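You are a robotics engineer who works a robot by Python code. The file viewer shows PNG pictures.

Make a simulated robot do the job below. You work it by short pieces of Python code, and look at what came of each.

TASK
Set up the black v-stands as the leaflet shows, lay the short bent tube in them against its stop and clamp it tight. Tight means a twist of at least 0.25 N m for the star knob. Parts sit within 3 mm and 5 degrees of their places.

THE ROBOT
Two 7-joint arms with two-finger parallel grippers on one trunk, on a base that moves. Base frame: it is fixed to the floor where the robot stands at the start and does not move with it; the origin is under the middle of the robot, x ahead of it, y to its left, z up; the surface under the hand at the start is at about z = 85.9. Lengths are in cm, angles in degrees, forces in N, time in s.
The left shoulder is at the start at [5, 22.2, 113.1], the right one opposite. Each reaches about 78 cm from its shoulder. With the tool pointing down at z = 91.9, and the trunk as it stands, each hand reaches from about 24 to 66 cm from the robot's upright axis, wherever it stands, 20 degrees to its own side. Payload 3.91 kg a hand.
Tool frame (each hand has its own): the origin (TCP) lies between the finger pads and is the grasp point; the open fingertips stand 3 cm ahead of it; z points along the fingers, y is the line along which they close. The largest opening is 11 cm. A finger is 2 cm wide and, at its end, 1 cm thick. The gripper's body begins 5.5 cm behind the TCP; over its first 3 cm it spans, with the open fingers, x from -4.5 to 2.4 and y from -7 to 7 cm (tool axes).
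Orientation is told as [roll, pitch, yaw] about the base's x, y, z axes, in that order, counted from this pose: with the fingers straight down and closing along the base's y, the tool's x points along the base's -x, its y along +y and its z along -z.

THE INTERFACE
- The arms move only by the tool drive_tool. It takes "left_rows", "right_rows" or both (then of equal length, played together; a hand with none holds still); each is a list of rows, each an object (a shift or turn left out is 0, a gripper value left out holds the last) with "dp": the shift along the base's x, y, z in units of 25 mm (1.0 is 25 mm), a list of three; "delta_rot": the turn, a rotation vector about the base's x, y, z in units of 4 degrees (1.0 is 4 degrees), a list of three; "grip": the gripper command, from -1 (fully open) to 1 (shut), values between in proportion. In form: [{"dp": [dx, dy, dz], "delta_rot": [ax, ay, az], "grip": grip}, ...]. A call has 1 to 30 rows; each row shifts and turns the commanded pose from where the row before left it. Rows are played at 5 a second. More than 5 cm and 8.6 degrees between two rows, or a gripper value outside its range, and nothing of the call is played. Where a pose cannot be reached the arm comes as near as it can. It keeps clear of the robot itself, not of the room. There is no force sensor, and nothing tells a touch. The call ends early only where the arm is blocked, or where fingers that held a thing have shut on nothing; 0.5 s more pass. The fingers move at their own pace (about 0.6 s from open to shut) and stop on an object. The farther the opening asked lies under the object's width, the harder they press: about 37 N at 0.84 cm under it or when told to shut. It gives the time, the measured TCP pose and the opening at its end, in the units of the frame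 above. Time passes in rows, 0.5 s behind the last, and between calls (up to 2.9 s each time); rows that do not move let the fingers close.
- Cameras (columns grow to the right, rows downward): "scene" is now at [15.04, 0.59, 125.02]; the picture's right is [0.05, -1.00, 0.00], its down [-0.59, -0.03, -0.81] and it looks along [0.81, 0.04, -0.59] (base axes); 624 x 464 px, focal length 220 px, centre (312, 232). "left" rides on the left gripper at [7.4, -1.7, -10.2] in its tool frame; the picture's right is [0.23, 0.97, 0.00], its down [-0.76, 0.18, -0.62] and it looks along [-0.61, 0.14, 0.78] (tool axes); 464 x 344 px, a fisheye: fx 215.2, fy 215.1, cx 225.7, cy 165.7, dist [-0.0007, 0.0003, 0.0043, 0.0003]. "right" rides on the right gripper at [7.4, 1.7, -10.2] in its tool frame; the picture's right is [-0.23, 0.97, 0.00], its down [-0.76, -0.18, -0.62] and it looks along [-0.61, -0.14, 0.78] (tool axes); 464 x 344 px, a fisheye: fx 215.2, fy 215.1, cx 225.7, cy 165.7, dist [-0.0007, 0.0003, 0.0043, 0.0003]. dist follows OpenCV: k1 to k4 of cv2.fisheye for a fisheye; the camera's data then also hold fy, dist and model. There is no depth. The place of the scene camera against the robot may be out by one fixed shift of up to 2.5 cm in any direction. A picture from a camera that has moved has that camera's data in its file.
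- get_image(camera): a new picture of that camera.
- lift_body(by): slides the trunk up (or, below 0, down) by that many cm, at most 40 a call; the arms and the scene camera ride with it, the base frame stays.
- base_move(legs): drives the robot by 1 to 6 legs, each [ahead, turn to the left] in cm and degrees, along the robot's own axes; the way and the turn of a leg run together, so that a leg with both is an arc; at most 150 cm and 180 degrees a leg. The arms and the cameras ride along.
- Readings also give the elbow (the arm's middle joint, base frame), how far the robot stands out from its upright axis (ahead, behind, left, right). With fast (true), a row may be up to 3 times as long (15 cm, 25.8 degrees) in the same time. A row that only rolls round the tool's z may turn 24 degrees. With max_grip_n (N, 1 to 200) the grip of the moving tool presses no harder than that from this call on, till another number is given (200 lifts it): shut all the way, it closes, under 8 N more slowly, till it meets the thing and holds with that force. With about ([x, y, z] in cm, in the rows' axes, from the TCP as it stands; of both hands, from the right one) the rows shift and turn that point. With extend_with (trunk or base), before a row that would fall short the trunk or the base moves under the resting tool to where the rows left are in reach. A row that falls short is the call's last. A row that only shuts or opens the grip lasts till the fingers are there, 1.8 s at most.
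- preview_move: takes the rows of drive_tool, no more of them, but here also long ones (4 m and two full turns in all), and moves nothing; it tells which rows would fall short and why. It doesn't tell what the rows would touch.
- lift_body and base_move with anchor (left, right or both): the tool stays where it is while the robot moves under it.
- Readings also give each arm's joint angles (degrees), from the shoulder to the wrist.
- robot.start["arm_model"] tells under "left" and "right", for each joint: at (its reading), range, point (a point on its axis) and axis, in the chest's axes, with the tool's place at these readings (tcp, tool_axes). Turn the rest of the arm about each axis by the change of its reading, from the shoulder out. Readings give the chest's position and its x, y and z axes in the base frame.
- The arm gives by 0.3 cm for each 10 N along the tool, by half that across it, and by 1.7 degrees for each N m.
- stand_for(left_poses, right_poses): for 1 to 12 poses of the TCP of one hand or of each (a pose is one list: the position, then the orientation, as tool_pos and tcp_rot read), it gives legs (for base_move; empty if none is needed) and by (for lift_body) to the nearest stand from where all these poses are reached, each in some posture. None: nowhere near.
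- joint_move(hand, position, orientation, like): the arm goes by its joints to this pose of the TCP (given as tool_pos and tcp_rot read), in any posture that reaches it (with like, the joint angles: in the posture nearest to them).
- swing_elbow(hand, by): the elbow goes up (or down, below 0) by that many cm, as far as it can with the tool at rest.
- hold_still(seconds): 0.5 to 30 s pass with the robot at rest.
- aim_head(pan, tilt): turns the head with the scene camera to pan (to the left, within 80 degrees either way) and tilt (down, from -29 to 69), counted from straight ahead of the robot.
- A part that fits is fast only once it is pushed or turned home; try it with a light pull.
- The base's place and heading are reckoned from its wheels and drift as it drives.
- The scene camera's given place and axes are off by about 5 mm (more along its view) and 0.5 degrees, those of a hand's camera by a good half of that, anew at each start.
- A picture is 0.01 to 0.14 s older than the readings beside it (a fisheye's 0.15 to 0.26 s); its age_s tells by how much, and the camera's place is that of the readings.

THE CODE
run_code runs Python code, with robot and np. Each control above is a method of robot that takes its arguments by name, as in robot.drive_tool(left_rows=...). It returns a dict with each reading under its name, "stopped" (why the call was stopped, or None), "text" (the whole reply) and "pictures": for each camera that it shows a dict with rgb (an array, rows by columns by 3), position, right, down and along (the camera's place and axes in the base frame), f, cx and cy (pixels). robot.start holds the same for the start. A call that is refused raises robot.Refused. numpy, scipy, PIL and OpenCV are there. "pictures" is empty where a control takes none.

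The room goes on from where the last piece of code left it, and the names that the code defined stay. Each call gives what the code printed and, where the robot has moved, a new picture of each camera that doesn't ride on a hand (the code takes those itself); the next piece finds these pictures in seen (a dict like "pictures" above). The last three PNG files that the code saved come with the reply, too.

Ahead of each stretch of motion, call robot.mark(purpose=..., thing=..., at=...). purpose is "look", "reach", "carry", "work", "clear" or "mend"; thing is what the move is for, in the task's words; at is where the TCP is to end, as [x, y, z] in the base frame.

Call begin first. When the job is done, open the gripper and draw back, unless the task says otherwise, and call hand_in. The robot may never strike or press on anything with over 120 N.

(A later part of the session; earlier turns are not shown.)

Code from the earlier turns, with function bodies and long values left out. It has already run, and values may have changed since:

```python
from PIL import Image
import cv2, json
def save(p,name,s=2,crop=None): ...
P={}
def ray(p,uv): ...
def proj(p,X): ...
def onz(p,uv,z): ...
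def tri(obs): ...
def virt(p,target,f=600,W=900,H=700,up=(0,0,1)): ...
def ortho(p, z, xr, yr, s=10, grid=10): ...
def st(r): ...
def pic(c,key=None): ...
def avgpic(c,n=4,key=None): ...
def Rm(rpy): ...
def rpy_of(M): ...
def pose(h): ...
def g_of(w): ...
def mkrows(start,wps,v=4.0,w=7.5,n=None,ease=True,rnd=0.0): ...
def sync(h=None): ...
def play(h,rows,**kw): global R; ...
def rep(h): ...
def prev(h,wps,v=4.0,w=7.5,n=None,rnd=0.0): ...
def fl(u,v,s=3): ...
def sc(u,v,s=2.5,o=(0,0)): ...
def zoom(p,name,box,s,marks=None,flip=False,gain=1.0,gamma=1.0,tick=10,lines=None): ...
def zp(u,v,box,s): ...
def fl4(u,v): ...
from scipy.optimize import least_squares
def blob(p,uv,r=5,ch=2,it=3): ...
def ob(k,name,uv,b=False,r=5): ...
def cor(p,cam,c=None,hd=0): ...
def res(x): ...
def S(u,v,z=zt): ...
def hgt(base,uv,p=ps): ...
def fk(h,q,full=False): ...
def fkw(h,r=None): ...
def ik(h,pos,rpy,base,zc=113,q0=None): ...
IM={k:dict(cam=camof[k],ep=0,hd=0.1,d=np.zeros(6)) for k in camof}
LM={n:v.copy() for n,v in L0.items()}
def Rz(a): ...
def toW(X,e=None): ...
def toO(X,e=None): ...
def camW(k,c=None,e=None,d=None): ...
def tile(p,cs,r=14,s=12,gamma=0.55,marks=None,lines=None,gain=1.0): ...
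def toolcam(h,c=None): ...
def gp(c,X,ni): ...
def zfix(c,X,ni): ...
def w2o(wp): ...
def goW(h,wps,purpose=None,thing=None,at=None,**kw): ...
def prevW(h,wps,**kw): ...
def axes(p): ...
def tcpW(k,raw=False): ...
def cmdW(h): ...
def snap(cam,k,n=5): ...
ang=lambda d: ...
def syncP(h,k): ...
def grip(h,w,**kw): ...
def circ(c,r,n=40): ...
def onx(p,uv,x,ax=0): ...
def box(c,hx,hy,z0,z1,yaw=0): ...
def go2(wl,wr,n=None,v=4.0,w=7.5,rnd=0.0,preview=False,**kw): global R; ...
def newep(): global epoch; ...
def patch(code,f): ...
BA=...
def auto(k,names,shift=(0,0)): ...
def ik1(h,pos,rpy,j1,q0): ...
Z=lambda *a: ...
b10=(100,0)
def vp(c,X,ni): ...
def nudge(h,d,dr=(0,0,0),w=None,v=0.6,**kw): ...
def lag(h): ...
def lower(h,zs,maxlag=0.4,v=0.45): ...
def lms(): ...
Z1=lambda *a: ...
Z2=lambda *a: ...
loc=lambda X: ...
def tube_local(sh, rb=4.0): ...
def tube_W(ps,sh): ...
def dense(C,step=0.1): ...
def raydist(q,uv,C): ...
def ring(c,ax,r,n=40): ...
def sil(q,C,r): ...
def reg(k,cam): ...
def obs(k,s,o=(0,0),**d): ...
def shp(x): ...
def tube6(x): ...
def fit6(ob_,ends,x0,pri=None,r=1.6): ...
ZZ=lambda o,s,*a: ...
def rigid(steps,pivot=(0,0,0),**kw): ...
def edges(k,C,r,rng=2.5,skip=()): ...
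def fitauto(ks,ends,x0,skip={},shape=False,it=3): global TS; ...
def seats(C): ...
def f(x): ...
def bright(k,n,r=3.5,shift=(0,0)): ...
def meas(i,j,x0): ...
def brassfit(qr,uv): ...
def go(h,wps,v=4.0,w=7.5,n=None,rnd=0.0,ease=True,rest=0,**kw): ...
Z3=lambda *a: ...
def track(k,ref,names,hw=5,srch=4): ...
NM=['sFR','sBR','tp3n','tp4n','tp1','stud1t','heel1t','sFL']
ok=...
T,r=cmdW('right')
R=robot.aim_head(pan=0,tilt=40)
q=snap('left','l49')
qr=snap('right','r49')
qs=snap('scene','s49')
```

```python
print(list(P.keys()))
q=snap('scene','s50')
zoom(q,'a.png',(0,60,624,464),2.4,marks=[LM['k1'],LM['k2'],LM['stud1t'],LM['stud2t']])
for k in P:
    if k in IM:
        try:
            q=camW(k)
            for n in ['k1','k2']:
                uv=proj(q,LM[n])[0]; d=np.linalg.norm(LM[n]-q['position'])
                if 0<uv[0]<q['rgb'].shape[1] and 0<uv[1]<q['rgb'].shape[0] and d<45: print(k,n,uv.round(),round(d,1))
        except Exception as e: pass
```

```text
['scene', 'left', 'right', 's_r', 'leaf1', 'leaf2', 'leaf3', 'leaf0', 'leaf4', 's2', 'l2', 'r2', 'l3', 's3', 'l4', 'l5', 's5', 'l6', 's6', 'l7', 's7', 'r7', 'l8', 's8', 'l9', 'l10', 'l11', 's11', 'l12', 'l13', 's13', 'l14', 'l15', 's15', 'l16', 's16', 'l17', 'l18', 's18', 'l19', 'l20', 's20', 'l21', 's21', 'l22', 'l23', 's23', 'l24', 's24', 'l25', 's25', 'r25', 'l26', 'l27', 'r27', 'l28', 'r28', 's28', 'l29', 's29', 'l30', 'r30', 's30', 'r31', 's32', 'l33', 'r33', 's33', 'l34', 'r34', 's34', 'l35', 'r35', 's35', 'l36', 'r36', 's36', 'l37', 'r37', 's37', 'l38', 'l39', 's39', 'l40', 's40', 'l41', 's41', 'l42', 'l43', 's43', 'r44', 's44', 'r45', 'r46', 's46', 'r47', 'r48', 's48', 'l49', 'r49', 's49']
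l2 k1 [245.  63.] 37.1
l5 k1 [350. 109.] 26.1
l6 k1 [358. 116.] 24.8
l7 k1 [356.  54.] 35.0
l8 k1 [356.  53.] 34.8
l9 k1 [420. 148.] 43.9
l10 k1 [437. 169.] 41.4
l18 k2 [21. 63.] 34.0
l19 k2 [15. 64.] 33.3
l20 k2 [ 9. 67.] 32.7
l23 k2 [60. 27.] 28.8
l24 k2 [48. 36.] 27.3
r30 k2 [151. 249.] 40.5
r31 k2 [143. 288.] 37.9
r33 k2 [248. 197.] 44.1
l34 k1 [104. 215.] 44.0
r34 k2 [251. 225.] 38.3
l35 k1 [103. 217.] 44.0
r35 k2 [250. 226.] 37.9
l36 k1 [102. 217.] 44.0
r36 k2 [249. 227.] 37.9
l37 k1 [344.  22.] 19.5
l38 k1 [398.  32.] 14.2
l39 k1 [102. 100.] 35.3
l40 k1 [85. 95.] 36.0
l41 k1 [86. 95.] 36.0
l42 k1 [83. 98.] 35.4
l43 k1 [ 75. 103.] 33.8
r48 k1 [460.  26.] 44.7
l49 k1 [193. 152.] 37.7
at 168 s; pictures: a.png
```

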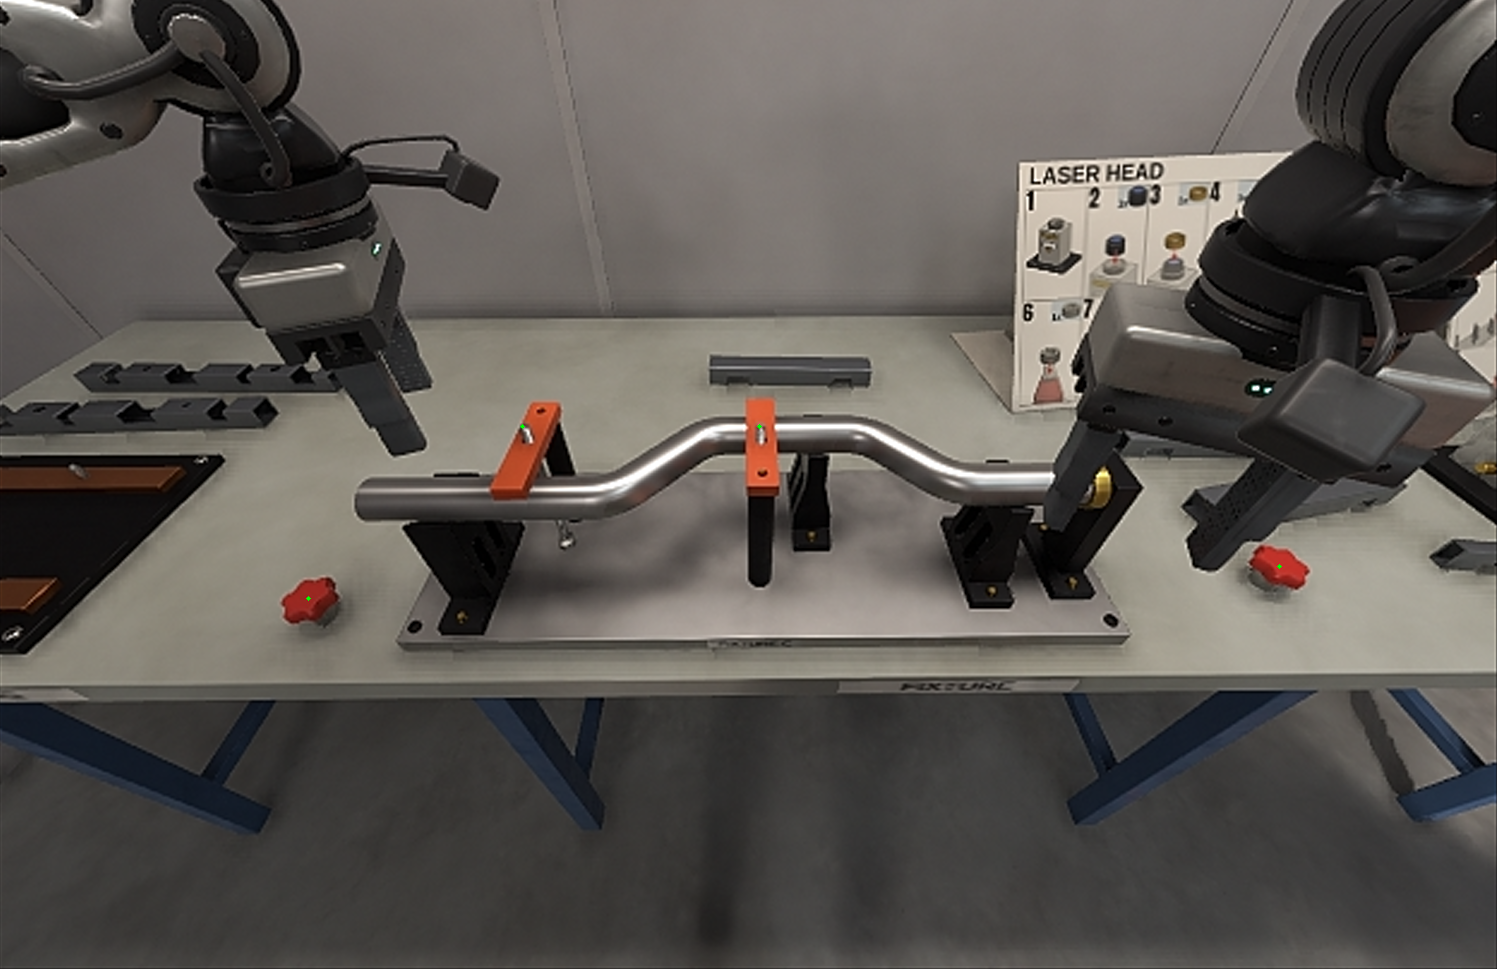

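```python
ims=[]
for k,n in [('l37','k1'),('l38','k1'),('l6','k1'),('l23','k2'),('r36','k2'),('s50','k2')]:
    q=camW(k); u,v=proj(q,LM[n]-[0,0,1])[0]; d=np.linalg.norm(LM[n]-q['position']); r=215*3.4/d*(1.5 if k[0]=='s' else 1)
    im=zoom(q,None,(u-r,v-r,u+r,v+r),500/(2*r),gamma=0.8,lines=[circ(LM[n],2.0)])
    ims.append(cv2.resize(im,(500,500)))
Image.fromarray(np.vstack([np.hstack(ims[:3]),np.hstack(ims[3:])])).save('a.png')
Image.fromarray(cv2.resize(P['leaf4']['rgb'],None,fx=3,fy=3,interpolation=cv2.INTER_CUBIC)).save('b.png')
```

```text
at 168 s; pictures: a.png, b.png
```

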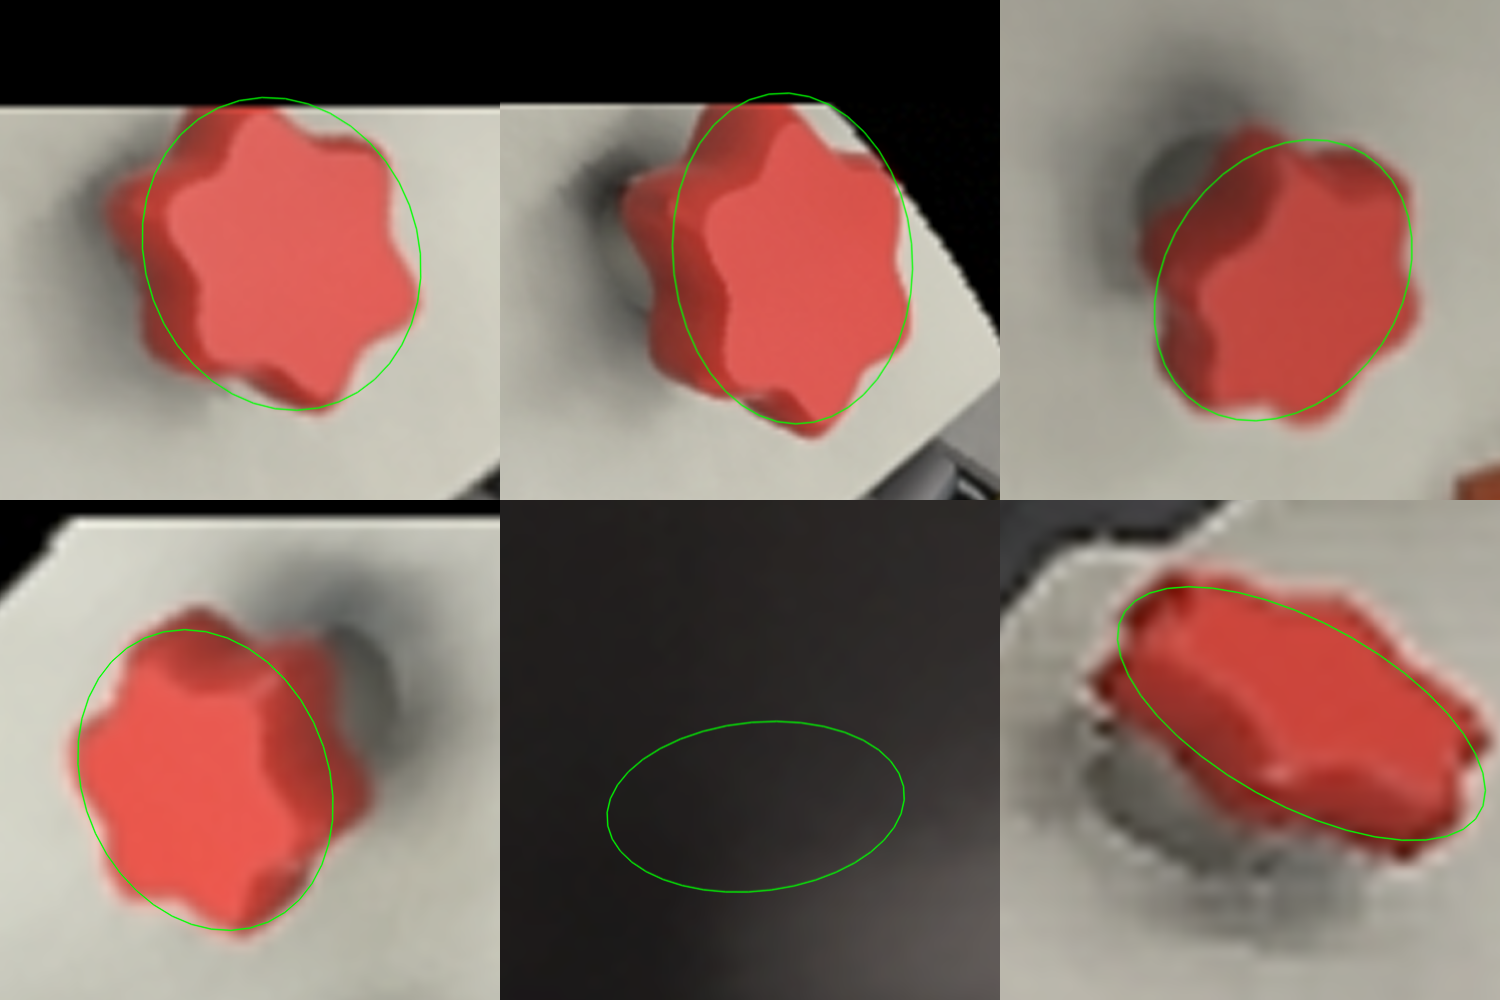

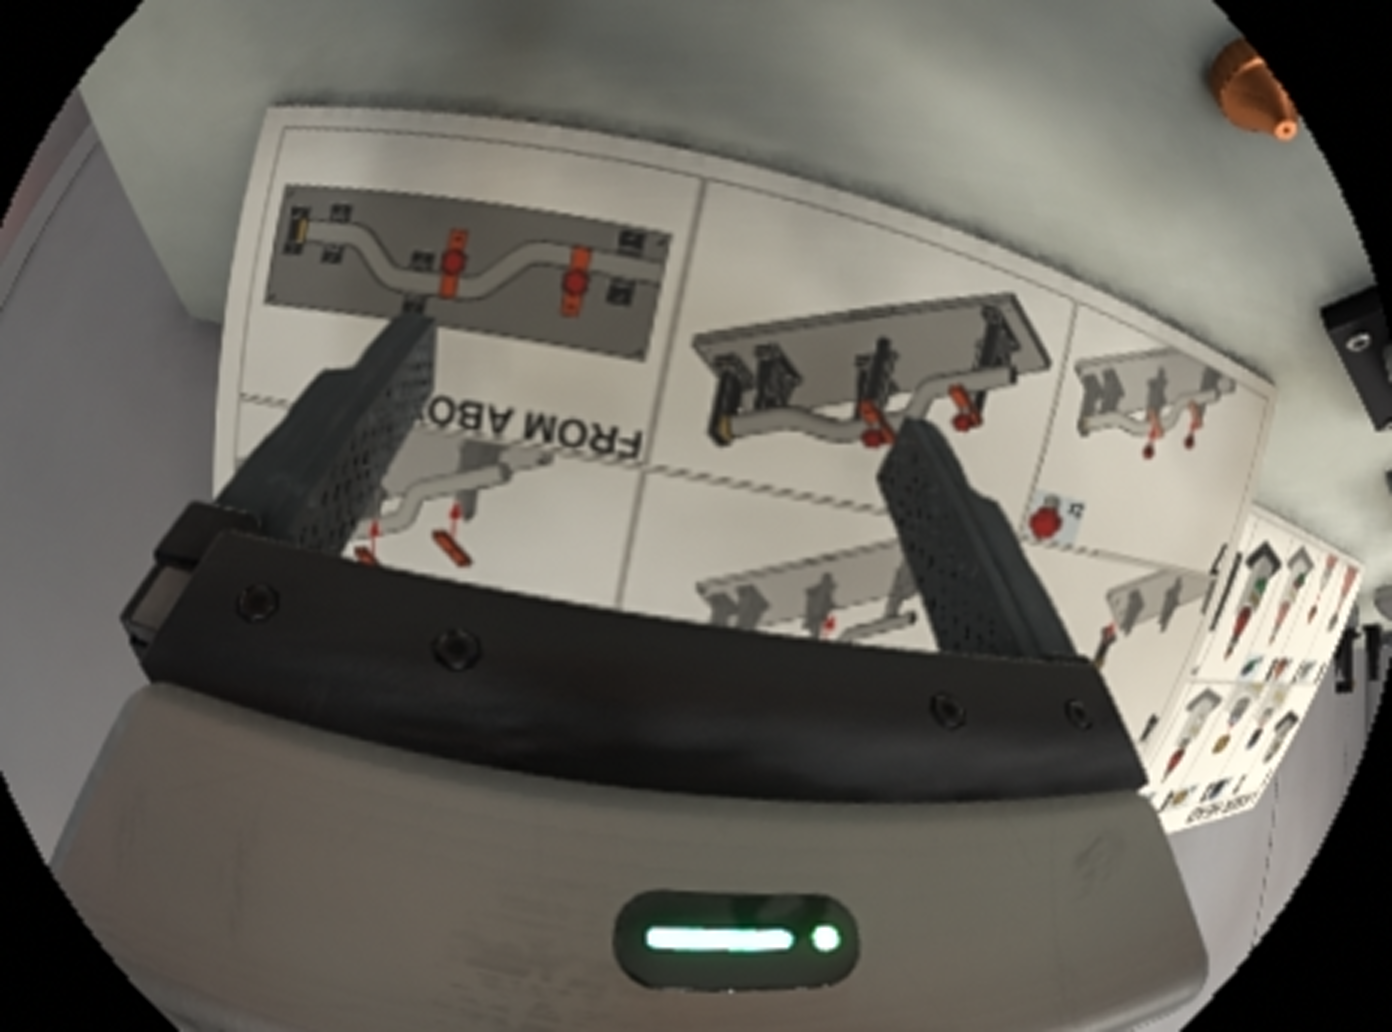

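```python
wps=[([39.6,35.5,107.0],[0,0,190],5.5),([38.3,40.4,101.0],[0,0,255],5.5),([38.22,40.55,93.0],[0,0,279.4],5.5)]
t=prevW('left',wps,v=3.0,w=8.2,rnd=2)
if t.startswith('every'):
    goW('left',wps,'reach','red star knob (left one)',at=[38.22,40.55,89.0],v=3.0,w=8.2,rnd=2,rest=2)
    q=snap('left','l51'); zoom(q,'a.png',(0,0,464,344),3.5,lines=[circ([38.22,40.55,87.85],2.0)],marks=[LM[n] for n in ['sFL','sBL']])
```

```text
22 rows: every row is in reach
t 172.9 left [37.53, 39.9, 92.93] [-0.3, 0.1, -80.3] open 5.56 err [-0.23 -0.02 -0.07] q [76.6, 77.3, -89.0, 107.6, -96.3, 79.5, 130.9] trunk [-43.5, 4.7]
l51 tcp [38.14 40.54 92.95] [ -0.34  -0.15 -80.48] cmd [38.22 40.55 93.  ] [  0.    0.  279.4]
at 173 s; pictures: scene, a.png
```

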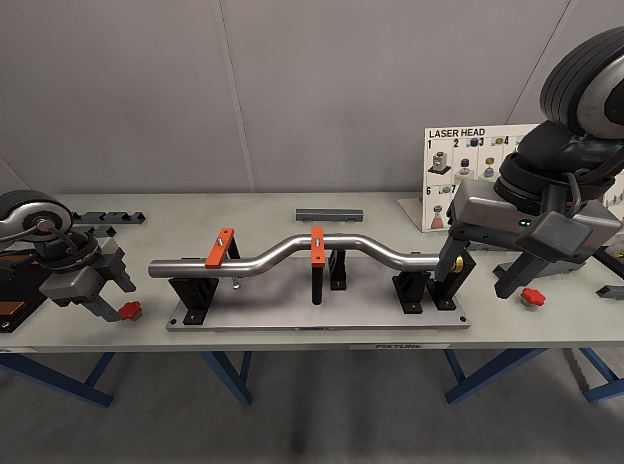

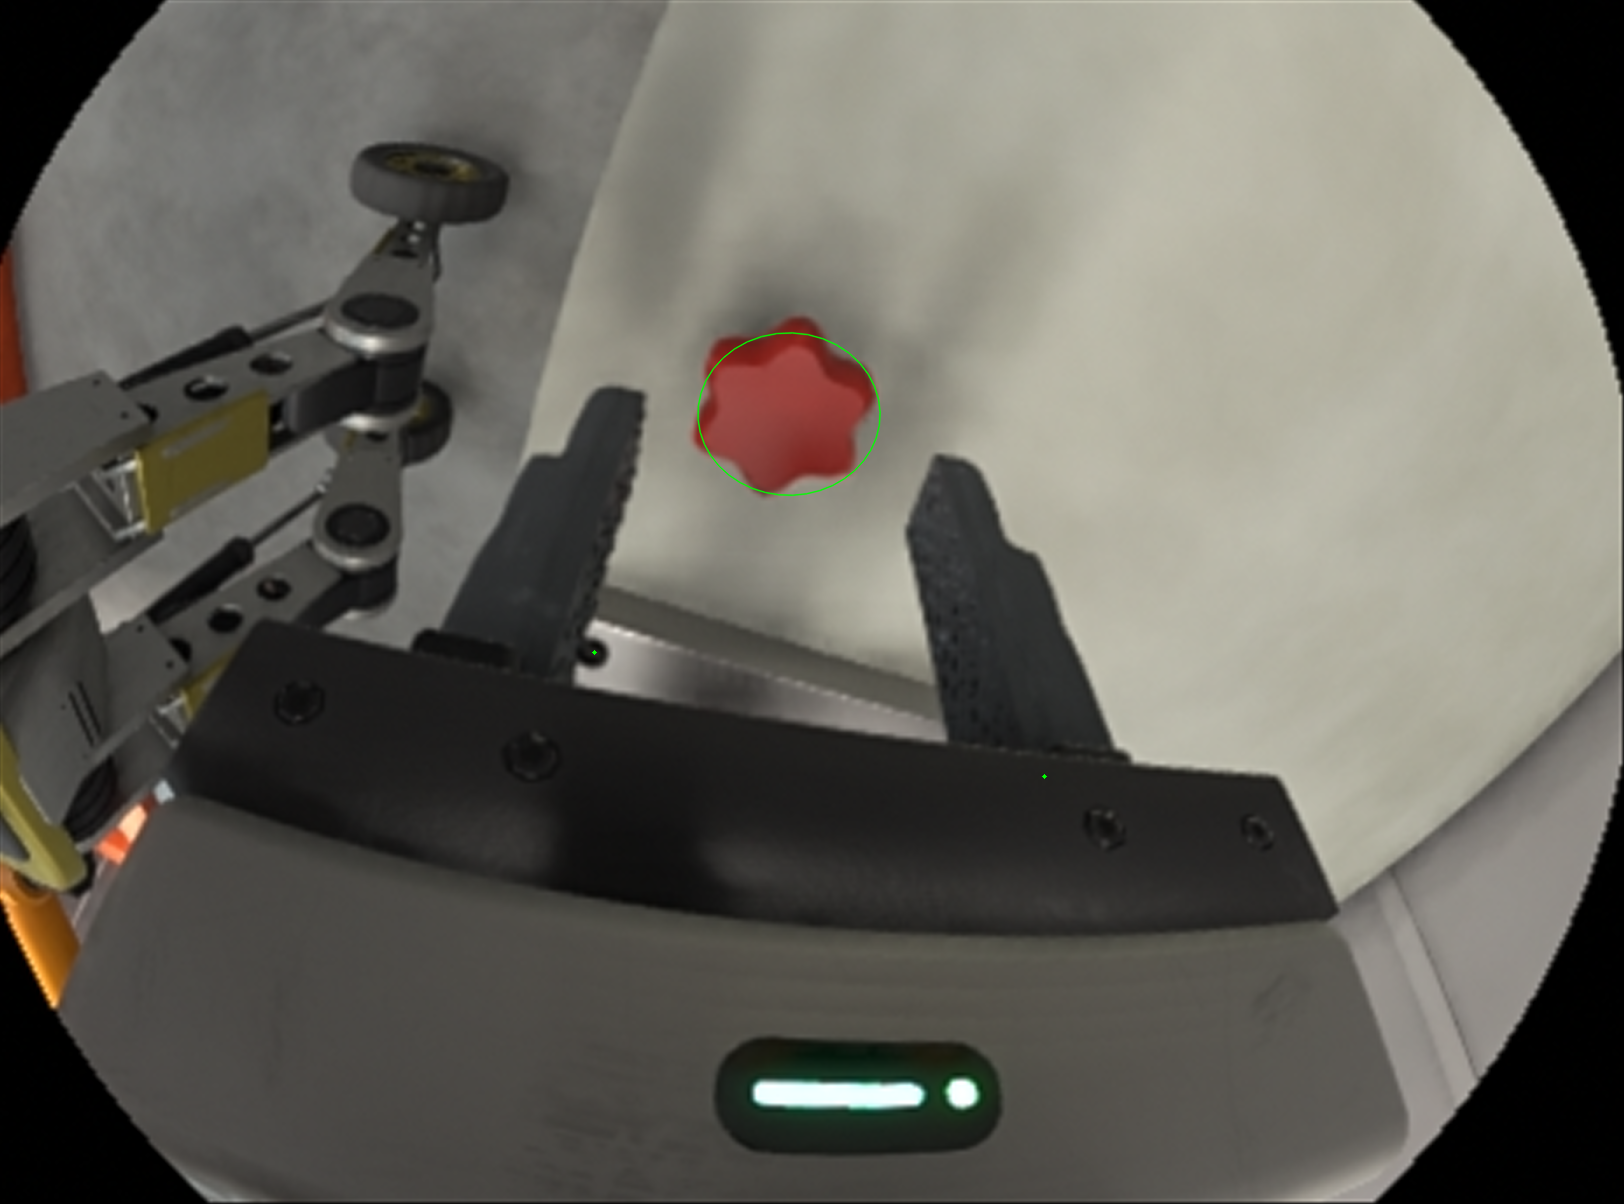

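```python
from scipy import ndimage as ndi
def star(c,phi,sh,dz=0,n=120,M=None):
    a=np.linspace(0,2*np.pi,n+1); r=sh[0]+sh[1]*np.cos(6*a)+sh[2]*np.cos(12*a); a=a+np.radians(phi)
    L=np.stack([r*np.cos(a),r*np.sin(a),0*a+dz],1)
    if M is not None: L=L@M.T
    return np.array(c)+L
def redpts(k,c,q=None,hue=0.16):
    q=camW(k) if q is None else q; S=4
    uv=proj(q,np.vstack([circ(c,2.6),circ(np.array(c)-[0,0,1.5],2.6)])); H,W=q['rgb'].shape[:2]
    x0,y0=np.maximum(np.floor(uv.min(0)).astype(int),0); x1,y1=np.minimum(np.ceil(uv.max(0)).astype(int),[W,H])
    a=cv2.resize(q['rgb'][y0:y1,x0:x1].astype(np.float32),None,fx=S,fy=S,interpolation=cv2.INTER_CUBIC)
    red=a[...,0]-a[...,1]; m=(red>0.35*a[...,0])&(a[...,0]>35)&((a[...,1]-a[...,2])<hue*a[...,0])
    lab,n=ndi.label(m); m=lab==(1+np.argmax(ndi.sum(m,lab,range(1,n+1)))); m=ndi.binary_fill_holes(m)
    core=ndi.binary_erosion(m,iterations=6); idx=ndi.distance_transform_edt(~core,return_indices=True)[1]; ref=red[idx[0],idx[1]]
    m2=((red>0.5*ref)&ndi.binary_dilation(m,iterations=5))|core
    cs,_=cv2.findContours(m2.astype(np.uint8),cv2.RETR_EXTERNAL,cv2.CHAIN_APPROX_NONE); C=max(cs,key=len)[:,0,:][::3].astype(float)
    p=(C+0.5)/S-0.5+[x0,y0]
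    ok=(p[:,0]>2)&(p[:,1]>2)&(p[:,0]<W-3)&(p[:,1]<H-3)
    if k[0]!='s': ok&=np.hypot(p[:,0]-225.7,p[:,1]-165.7)<236
    return p[ok]
def starres(q,pts,c,phi,sh,th,M=None):
    M=np.eye(3) if M is None else M
    d=ray(q,pts)@M; o=(q['position']-c)@M; best=None
    for dz in np.linspace(0,-th,14):
        X=o+d*((dz-o[2])/d[:,2])[:,None]; a=np.arctan2(X[:,1],X[:,0])-np.radians(phi)
        r=np.hypot(X[:,0],X[:,1])-(sh[0]+sh[1]*np.cos(6*a)+sh[2]*np.cos(12*a)); best=r if best is None else np.minimum(best,r)
    return best
auto('l51',['sFL'],(-1,0))
ks=['l5','l6','l37','l38','l51','s50']; PT={k:redpts(k,[38.22,40.55,87.85]) for k in ks}; QS={k:camW(k) for k in ks}
def f(x): return np.concatenate([starres(QS[k],PT[k],x[:3]+np.r_[x[8+2*i:10+2*i],0],x[3],x[4:7],x[7])/0.04 for i,k in enumerate(ks)]+[x[8:]/0.04])
s=least_squares(f,np.r_[38.22,40.55,87.85,39.4,1.75,0.2,0.03,1.3,np.zeros(2*len(ks))],loss='soft_l1'); x=s.x; print(x[:8],x[8:].reshape(-1,2),np.std(s.fun))
SH=x[4:7]; TH=x[7]; ims=[]
for i,k in enumerate(ks):
    q=QS[k]; c=x[:3]+np.r_[x[8+2*i:10+2*i],0]; u,v=proj(q,c-[0,0,1])[0]; d=np.linalg.norm(c-q['position']); r=215*3.4/d*(1.5 if k[0]=='s' else 1)
    ims.append(cv2.resize(zoom(q,None,(u-r,v-r,u+r,v+r),500/(2*r),gamma=0.8,lines=[star(c,x[3],SH),star(c,x[3],SH,-TH),circ([c[0],c[1],84.9],0.9)]),(500,500)))
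Image.fromarray(np.vstack([np.hstack(ims[:3]),np.hstack(ims[3:])])).save('a.png')
```

```text
sFL [-2.8 -0.5]; 
[38.23 40.61 87.93 39.93  1.83  0.21  0.01  0.99] [[-0.04 -0.07]
 [ 0.    0.04]
 [ 0.09  0.07]
 [ 0.01  0.17]
 [-0.16 -0.06]
 [ 0.02 -0.08]] 0.7776551614381781
at 173 s; pictures: a.png
```

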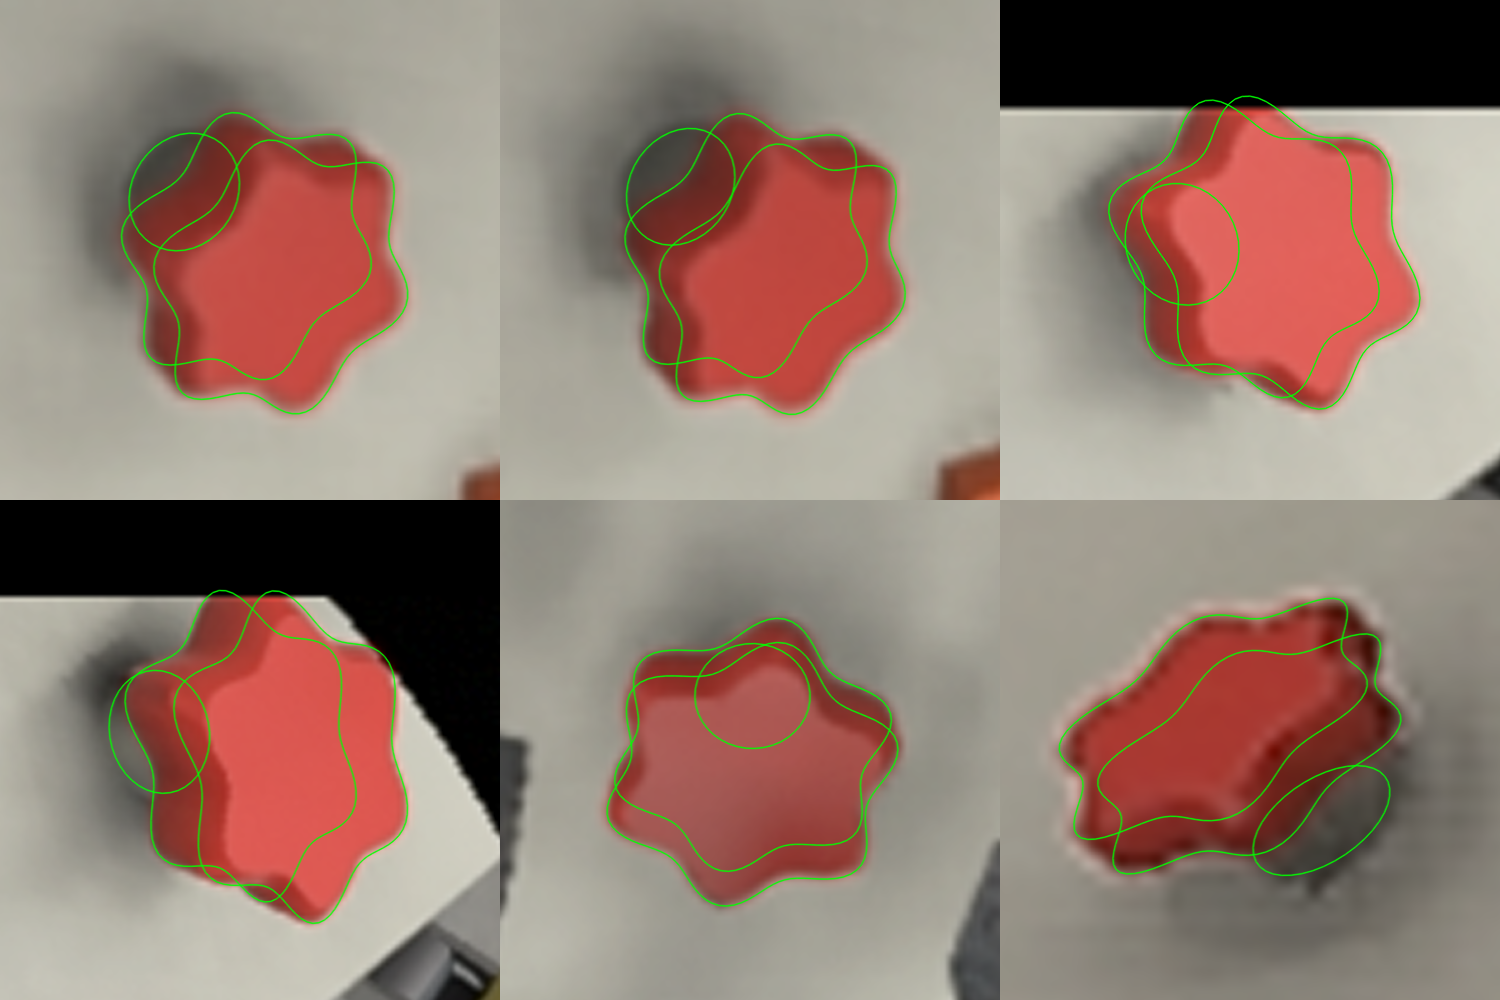

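```python
T,r=cmdW('left')
goW('left',[([T[0]-0.07,T[1]+0.02,89.1],[0,0,279.9],5.0)],v=1.6,rest=2)
q=snap('left','l52')
def fitknob(k,c0,phi0,fixz=True,M=None,show=None,hue=0.16,keep=None):
    q=camW(k); pts=redpts(k,c0,q,hue)
    if keep is not None: pts=pts[keep(pts)]
    g=lambda x: np.r_[starres(q,pts,x[:3],x[3],SH,TH,M)/0.03,(x[2]-c0[2])/(0.001 if fixz else 1.0)]
    s=least_squares(g,np.r_[c0,phi0],loss='cauchy'); x=s.x; T,Mt=tcpW(k)
    print(k,'knob',x,'in tool',Mt.T@(x[:3]-T),'rel angle',round((x[3]-rpy_of(Mt)[2]+30)%60-30,1),'med',np.median(np.abs(s.fun)).round(2))
    if show:
        u,v=proj(q,x[:3])[0]; zoom(q,show,(u-80,v-70,u+80,v+50),9,gamma=0.8,lines=[star(x[:3],x[3],SH,M=M),star(x[:3],x[3],SH,-TH,M=M)])
    return x
x=fitknob('l52',[38.07,40.55,87.93],39.9,show='a.png'); fitknob('l52',[38.07,40.55,87.93],39.9,fixz=False)
```

```text
t 174.2 left [37.57, 39.8, 89.14] [-0.3, -0.1, -79.9] open 5.04 err [-0.12 -0.14  0.04] q [76.4, 75.5, -95.6, 105.4, -98.4, 73.1, 131.8] trunk [-43.5, 4.7]
l52 tcp [38.06 40.44 89.08] [ -0.22   0.03 -80.07] cmd [38.15 40.57 89.1 ] [  0.    0.  279.9]
l52 knob [37.98 40.45 87.93 39.75] in tool [ 0.02 -0.07  1.15] rel angle -0.2 med 0.89
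l52 knob [38.   40.4  87.83 39.66] in tool [-0.04 -0.06  1.25] rel angle -0.3 med 0.7
at 174 s; pictures: scene, a.png
```

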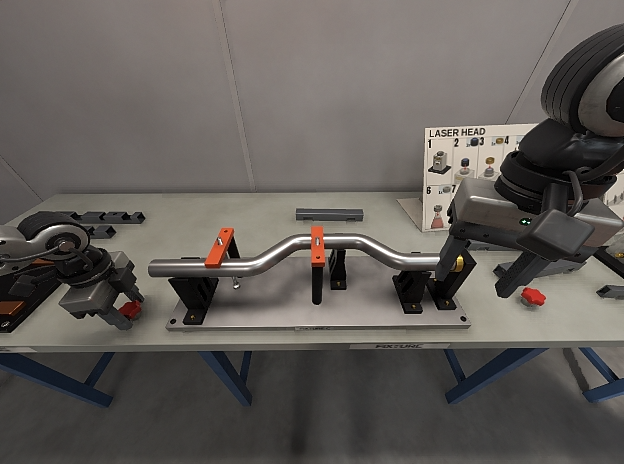

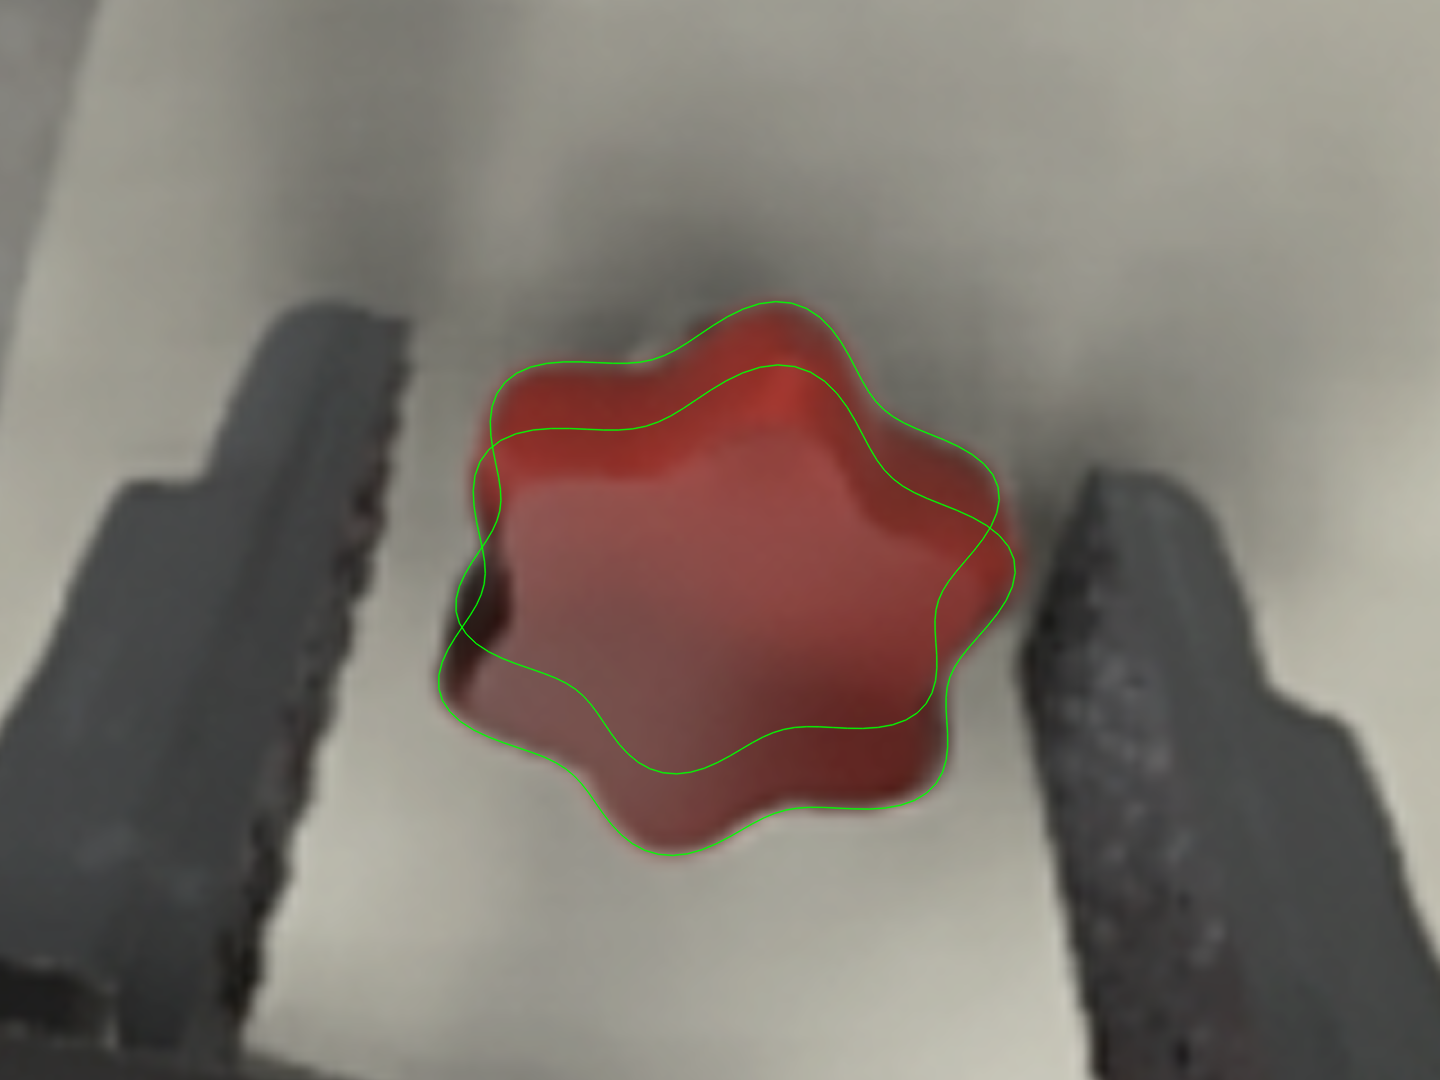

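```python
grip('left',0,max_grip_n=15)
q=snap('left','l53'); x=fitknob('l53',[38.0,40.42,87.88],39.9,show='a.png'); fitknob('l53',[38.07,40.55,87.93],39.9,fixz=False)
```

```text
t 175.2 left [37.56, 39.81, 89.13] [-0.3, -0.1, -79.9] open 3.93 err [-0.13 -0.13  0.03] q [76.4, 75.5, -95.6, 105.4, -98.4, 73.1, 131.8] trunk [-43.5, 4.7]
l53 tcp [38.05 40.46 89.07] [ -0.21   0.03 -80.06] cmd [38.15 40.57 89.1 ] [  0.    0.  279.9]
l53 knob [38.04 40.47 87.88 40.1 ] in tool [ 0.02 -0.    1.19] rel angle 0.2 med 1.15
l53 knob [38.05 40.45 87.84 40.06] in tool [-0.01 -0.    1.23] rel angle 0.1 med 1.08
at 175 s; pictures: scene, a.png
```

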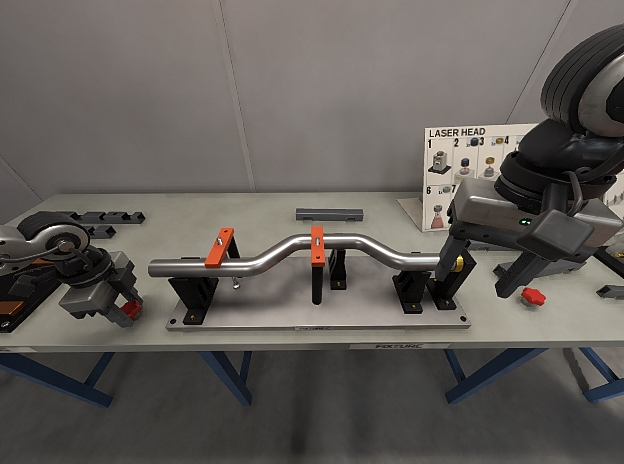

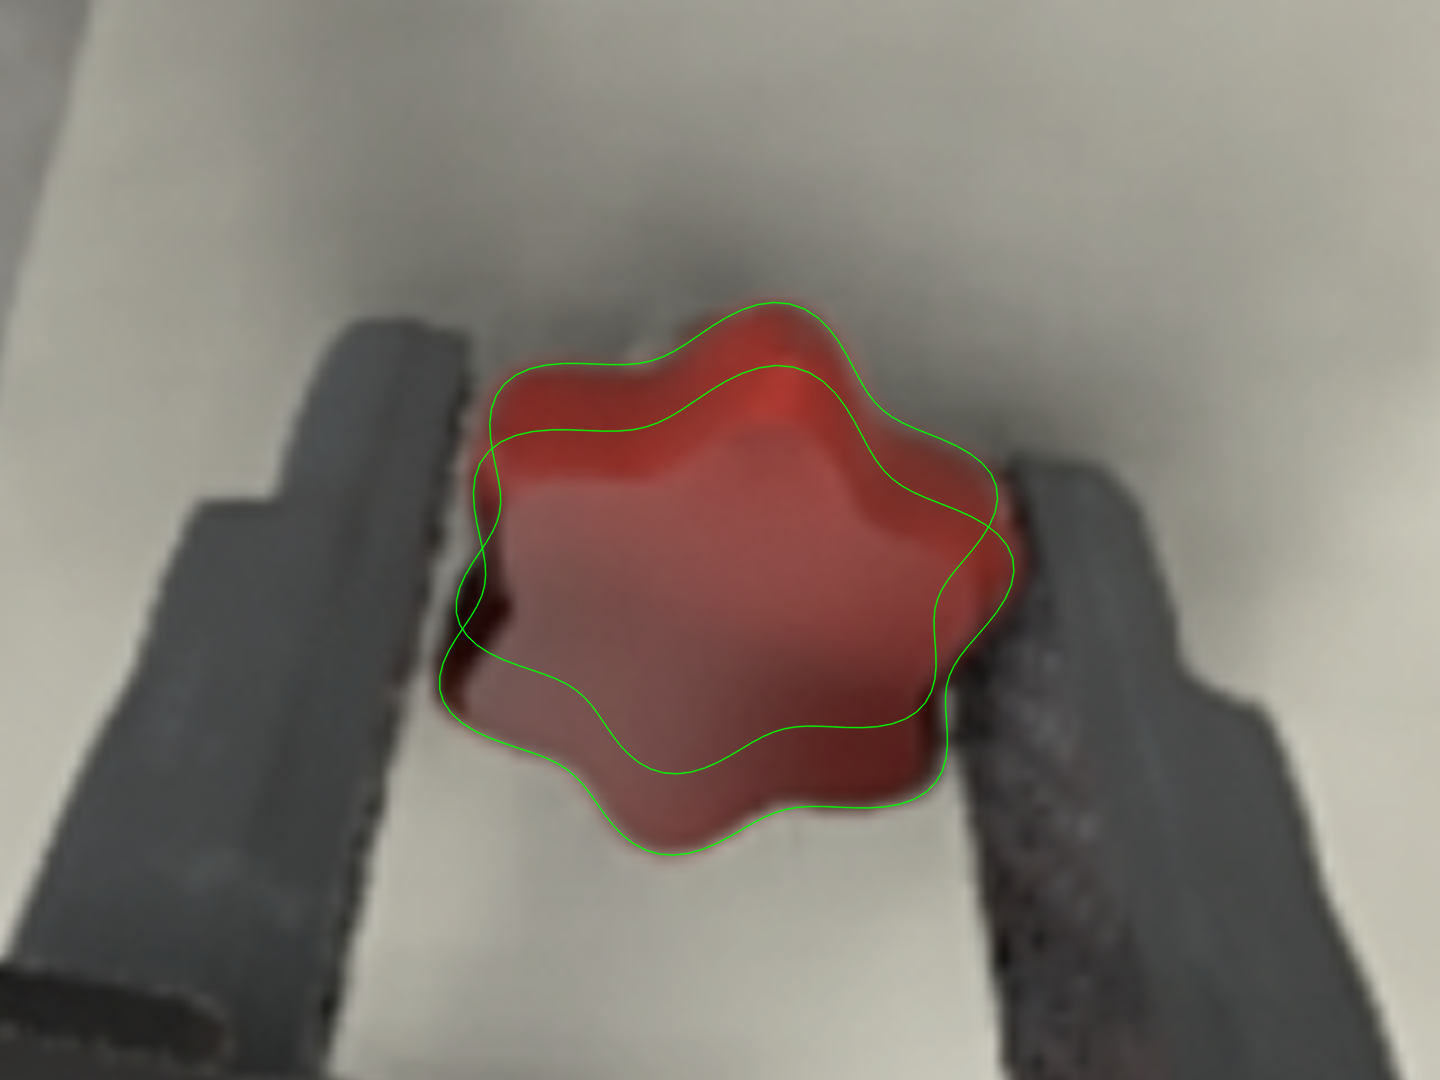

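```python
T,r=cmdW('left'); S1=LM['stud1t']
wps=[([T[0],T[1],101.5],[0,0,279.9]),([40.0,35.0,107.5],[0,0,280]),([43.5,23.0,109.5],[0,0,280]),([S1[0],S1[1],109.0],[0,0,280])]
t=prevW('left',wps,v=3.2,rnd=1.2)
if t.startswith('every'):
    goW('left',wps,'carry','red star knob onto the left stud',at=[S1[0],S1[1],105.8],v=3.2,rnd=1.2,rest=2)
    q=snap('left','l54'); T,M=tcpW('l54'); x=fitknob('l54',T+M@[0,0,1.2],40)
    zoom(q,'a.png',(0,0,464,344),3.5,gamma=0.8,marks=[LM[n] for n in LM if n[0] in 'sht'])
    q=snap('scene','s54'); zoom(q,'b.png',(130,130,350,330),6,gamma=0.8,marks=[LM['stud1t'],T+M@[0,0,4.23]])
```

```text
13 rows: every row is in reach
t 178.3 left [44.0, 19.41, 109.17] [-0.2, 0.1, -79.8] open 3.93 err [0.05 0.08 0.17] q [96.2, 41.2, -81.9, 98.3, -83.3, 101.5, 158.8] trunk [-43.5, 4.7]
l54 tcp [ 44.52  19.79 109.09] [ -0.41  -0.01 -80.01] cmd [ 44.36  19.95 109.  ] [  0.   0. 280.]
l54 knob [ 44.49  19.76 107.89  39.81] in tool [-0.03 -0.03  1.2 ] rel angle -0.2 med 10.56
at 178 s; pictures: scene, a.png, b.png
```

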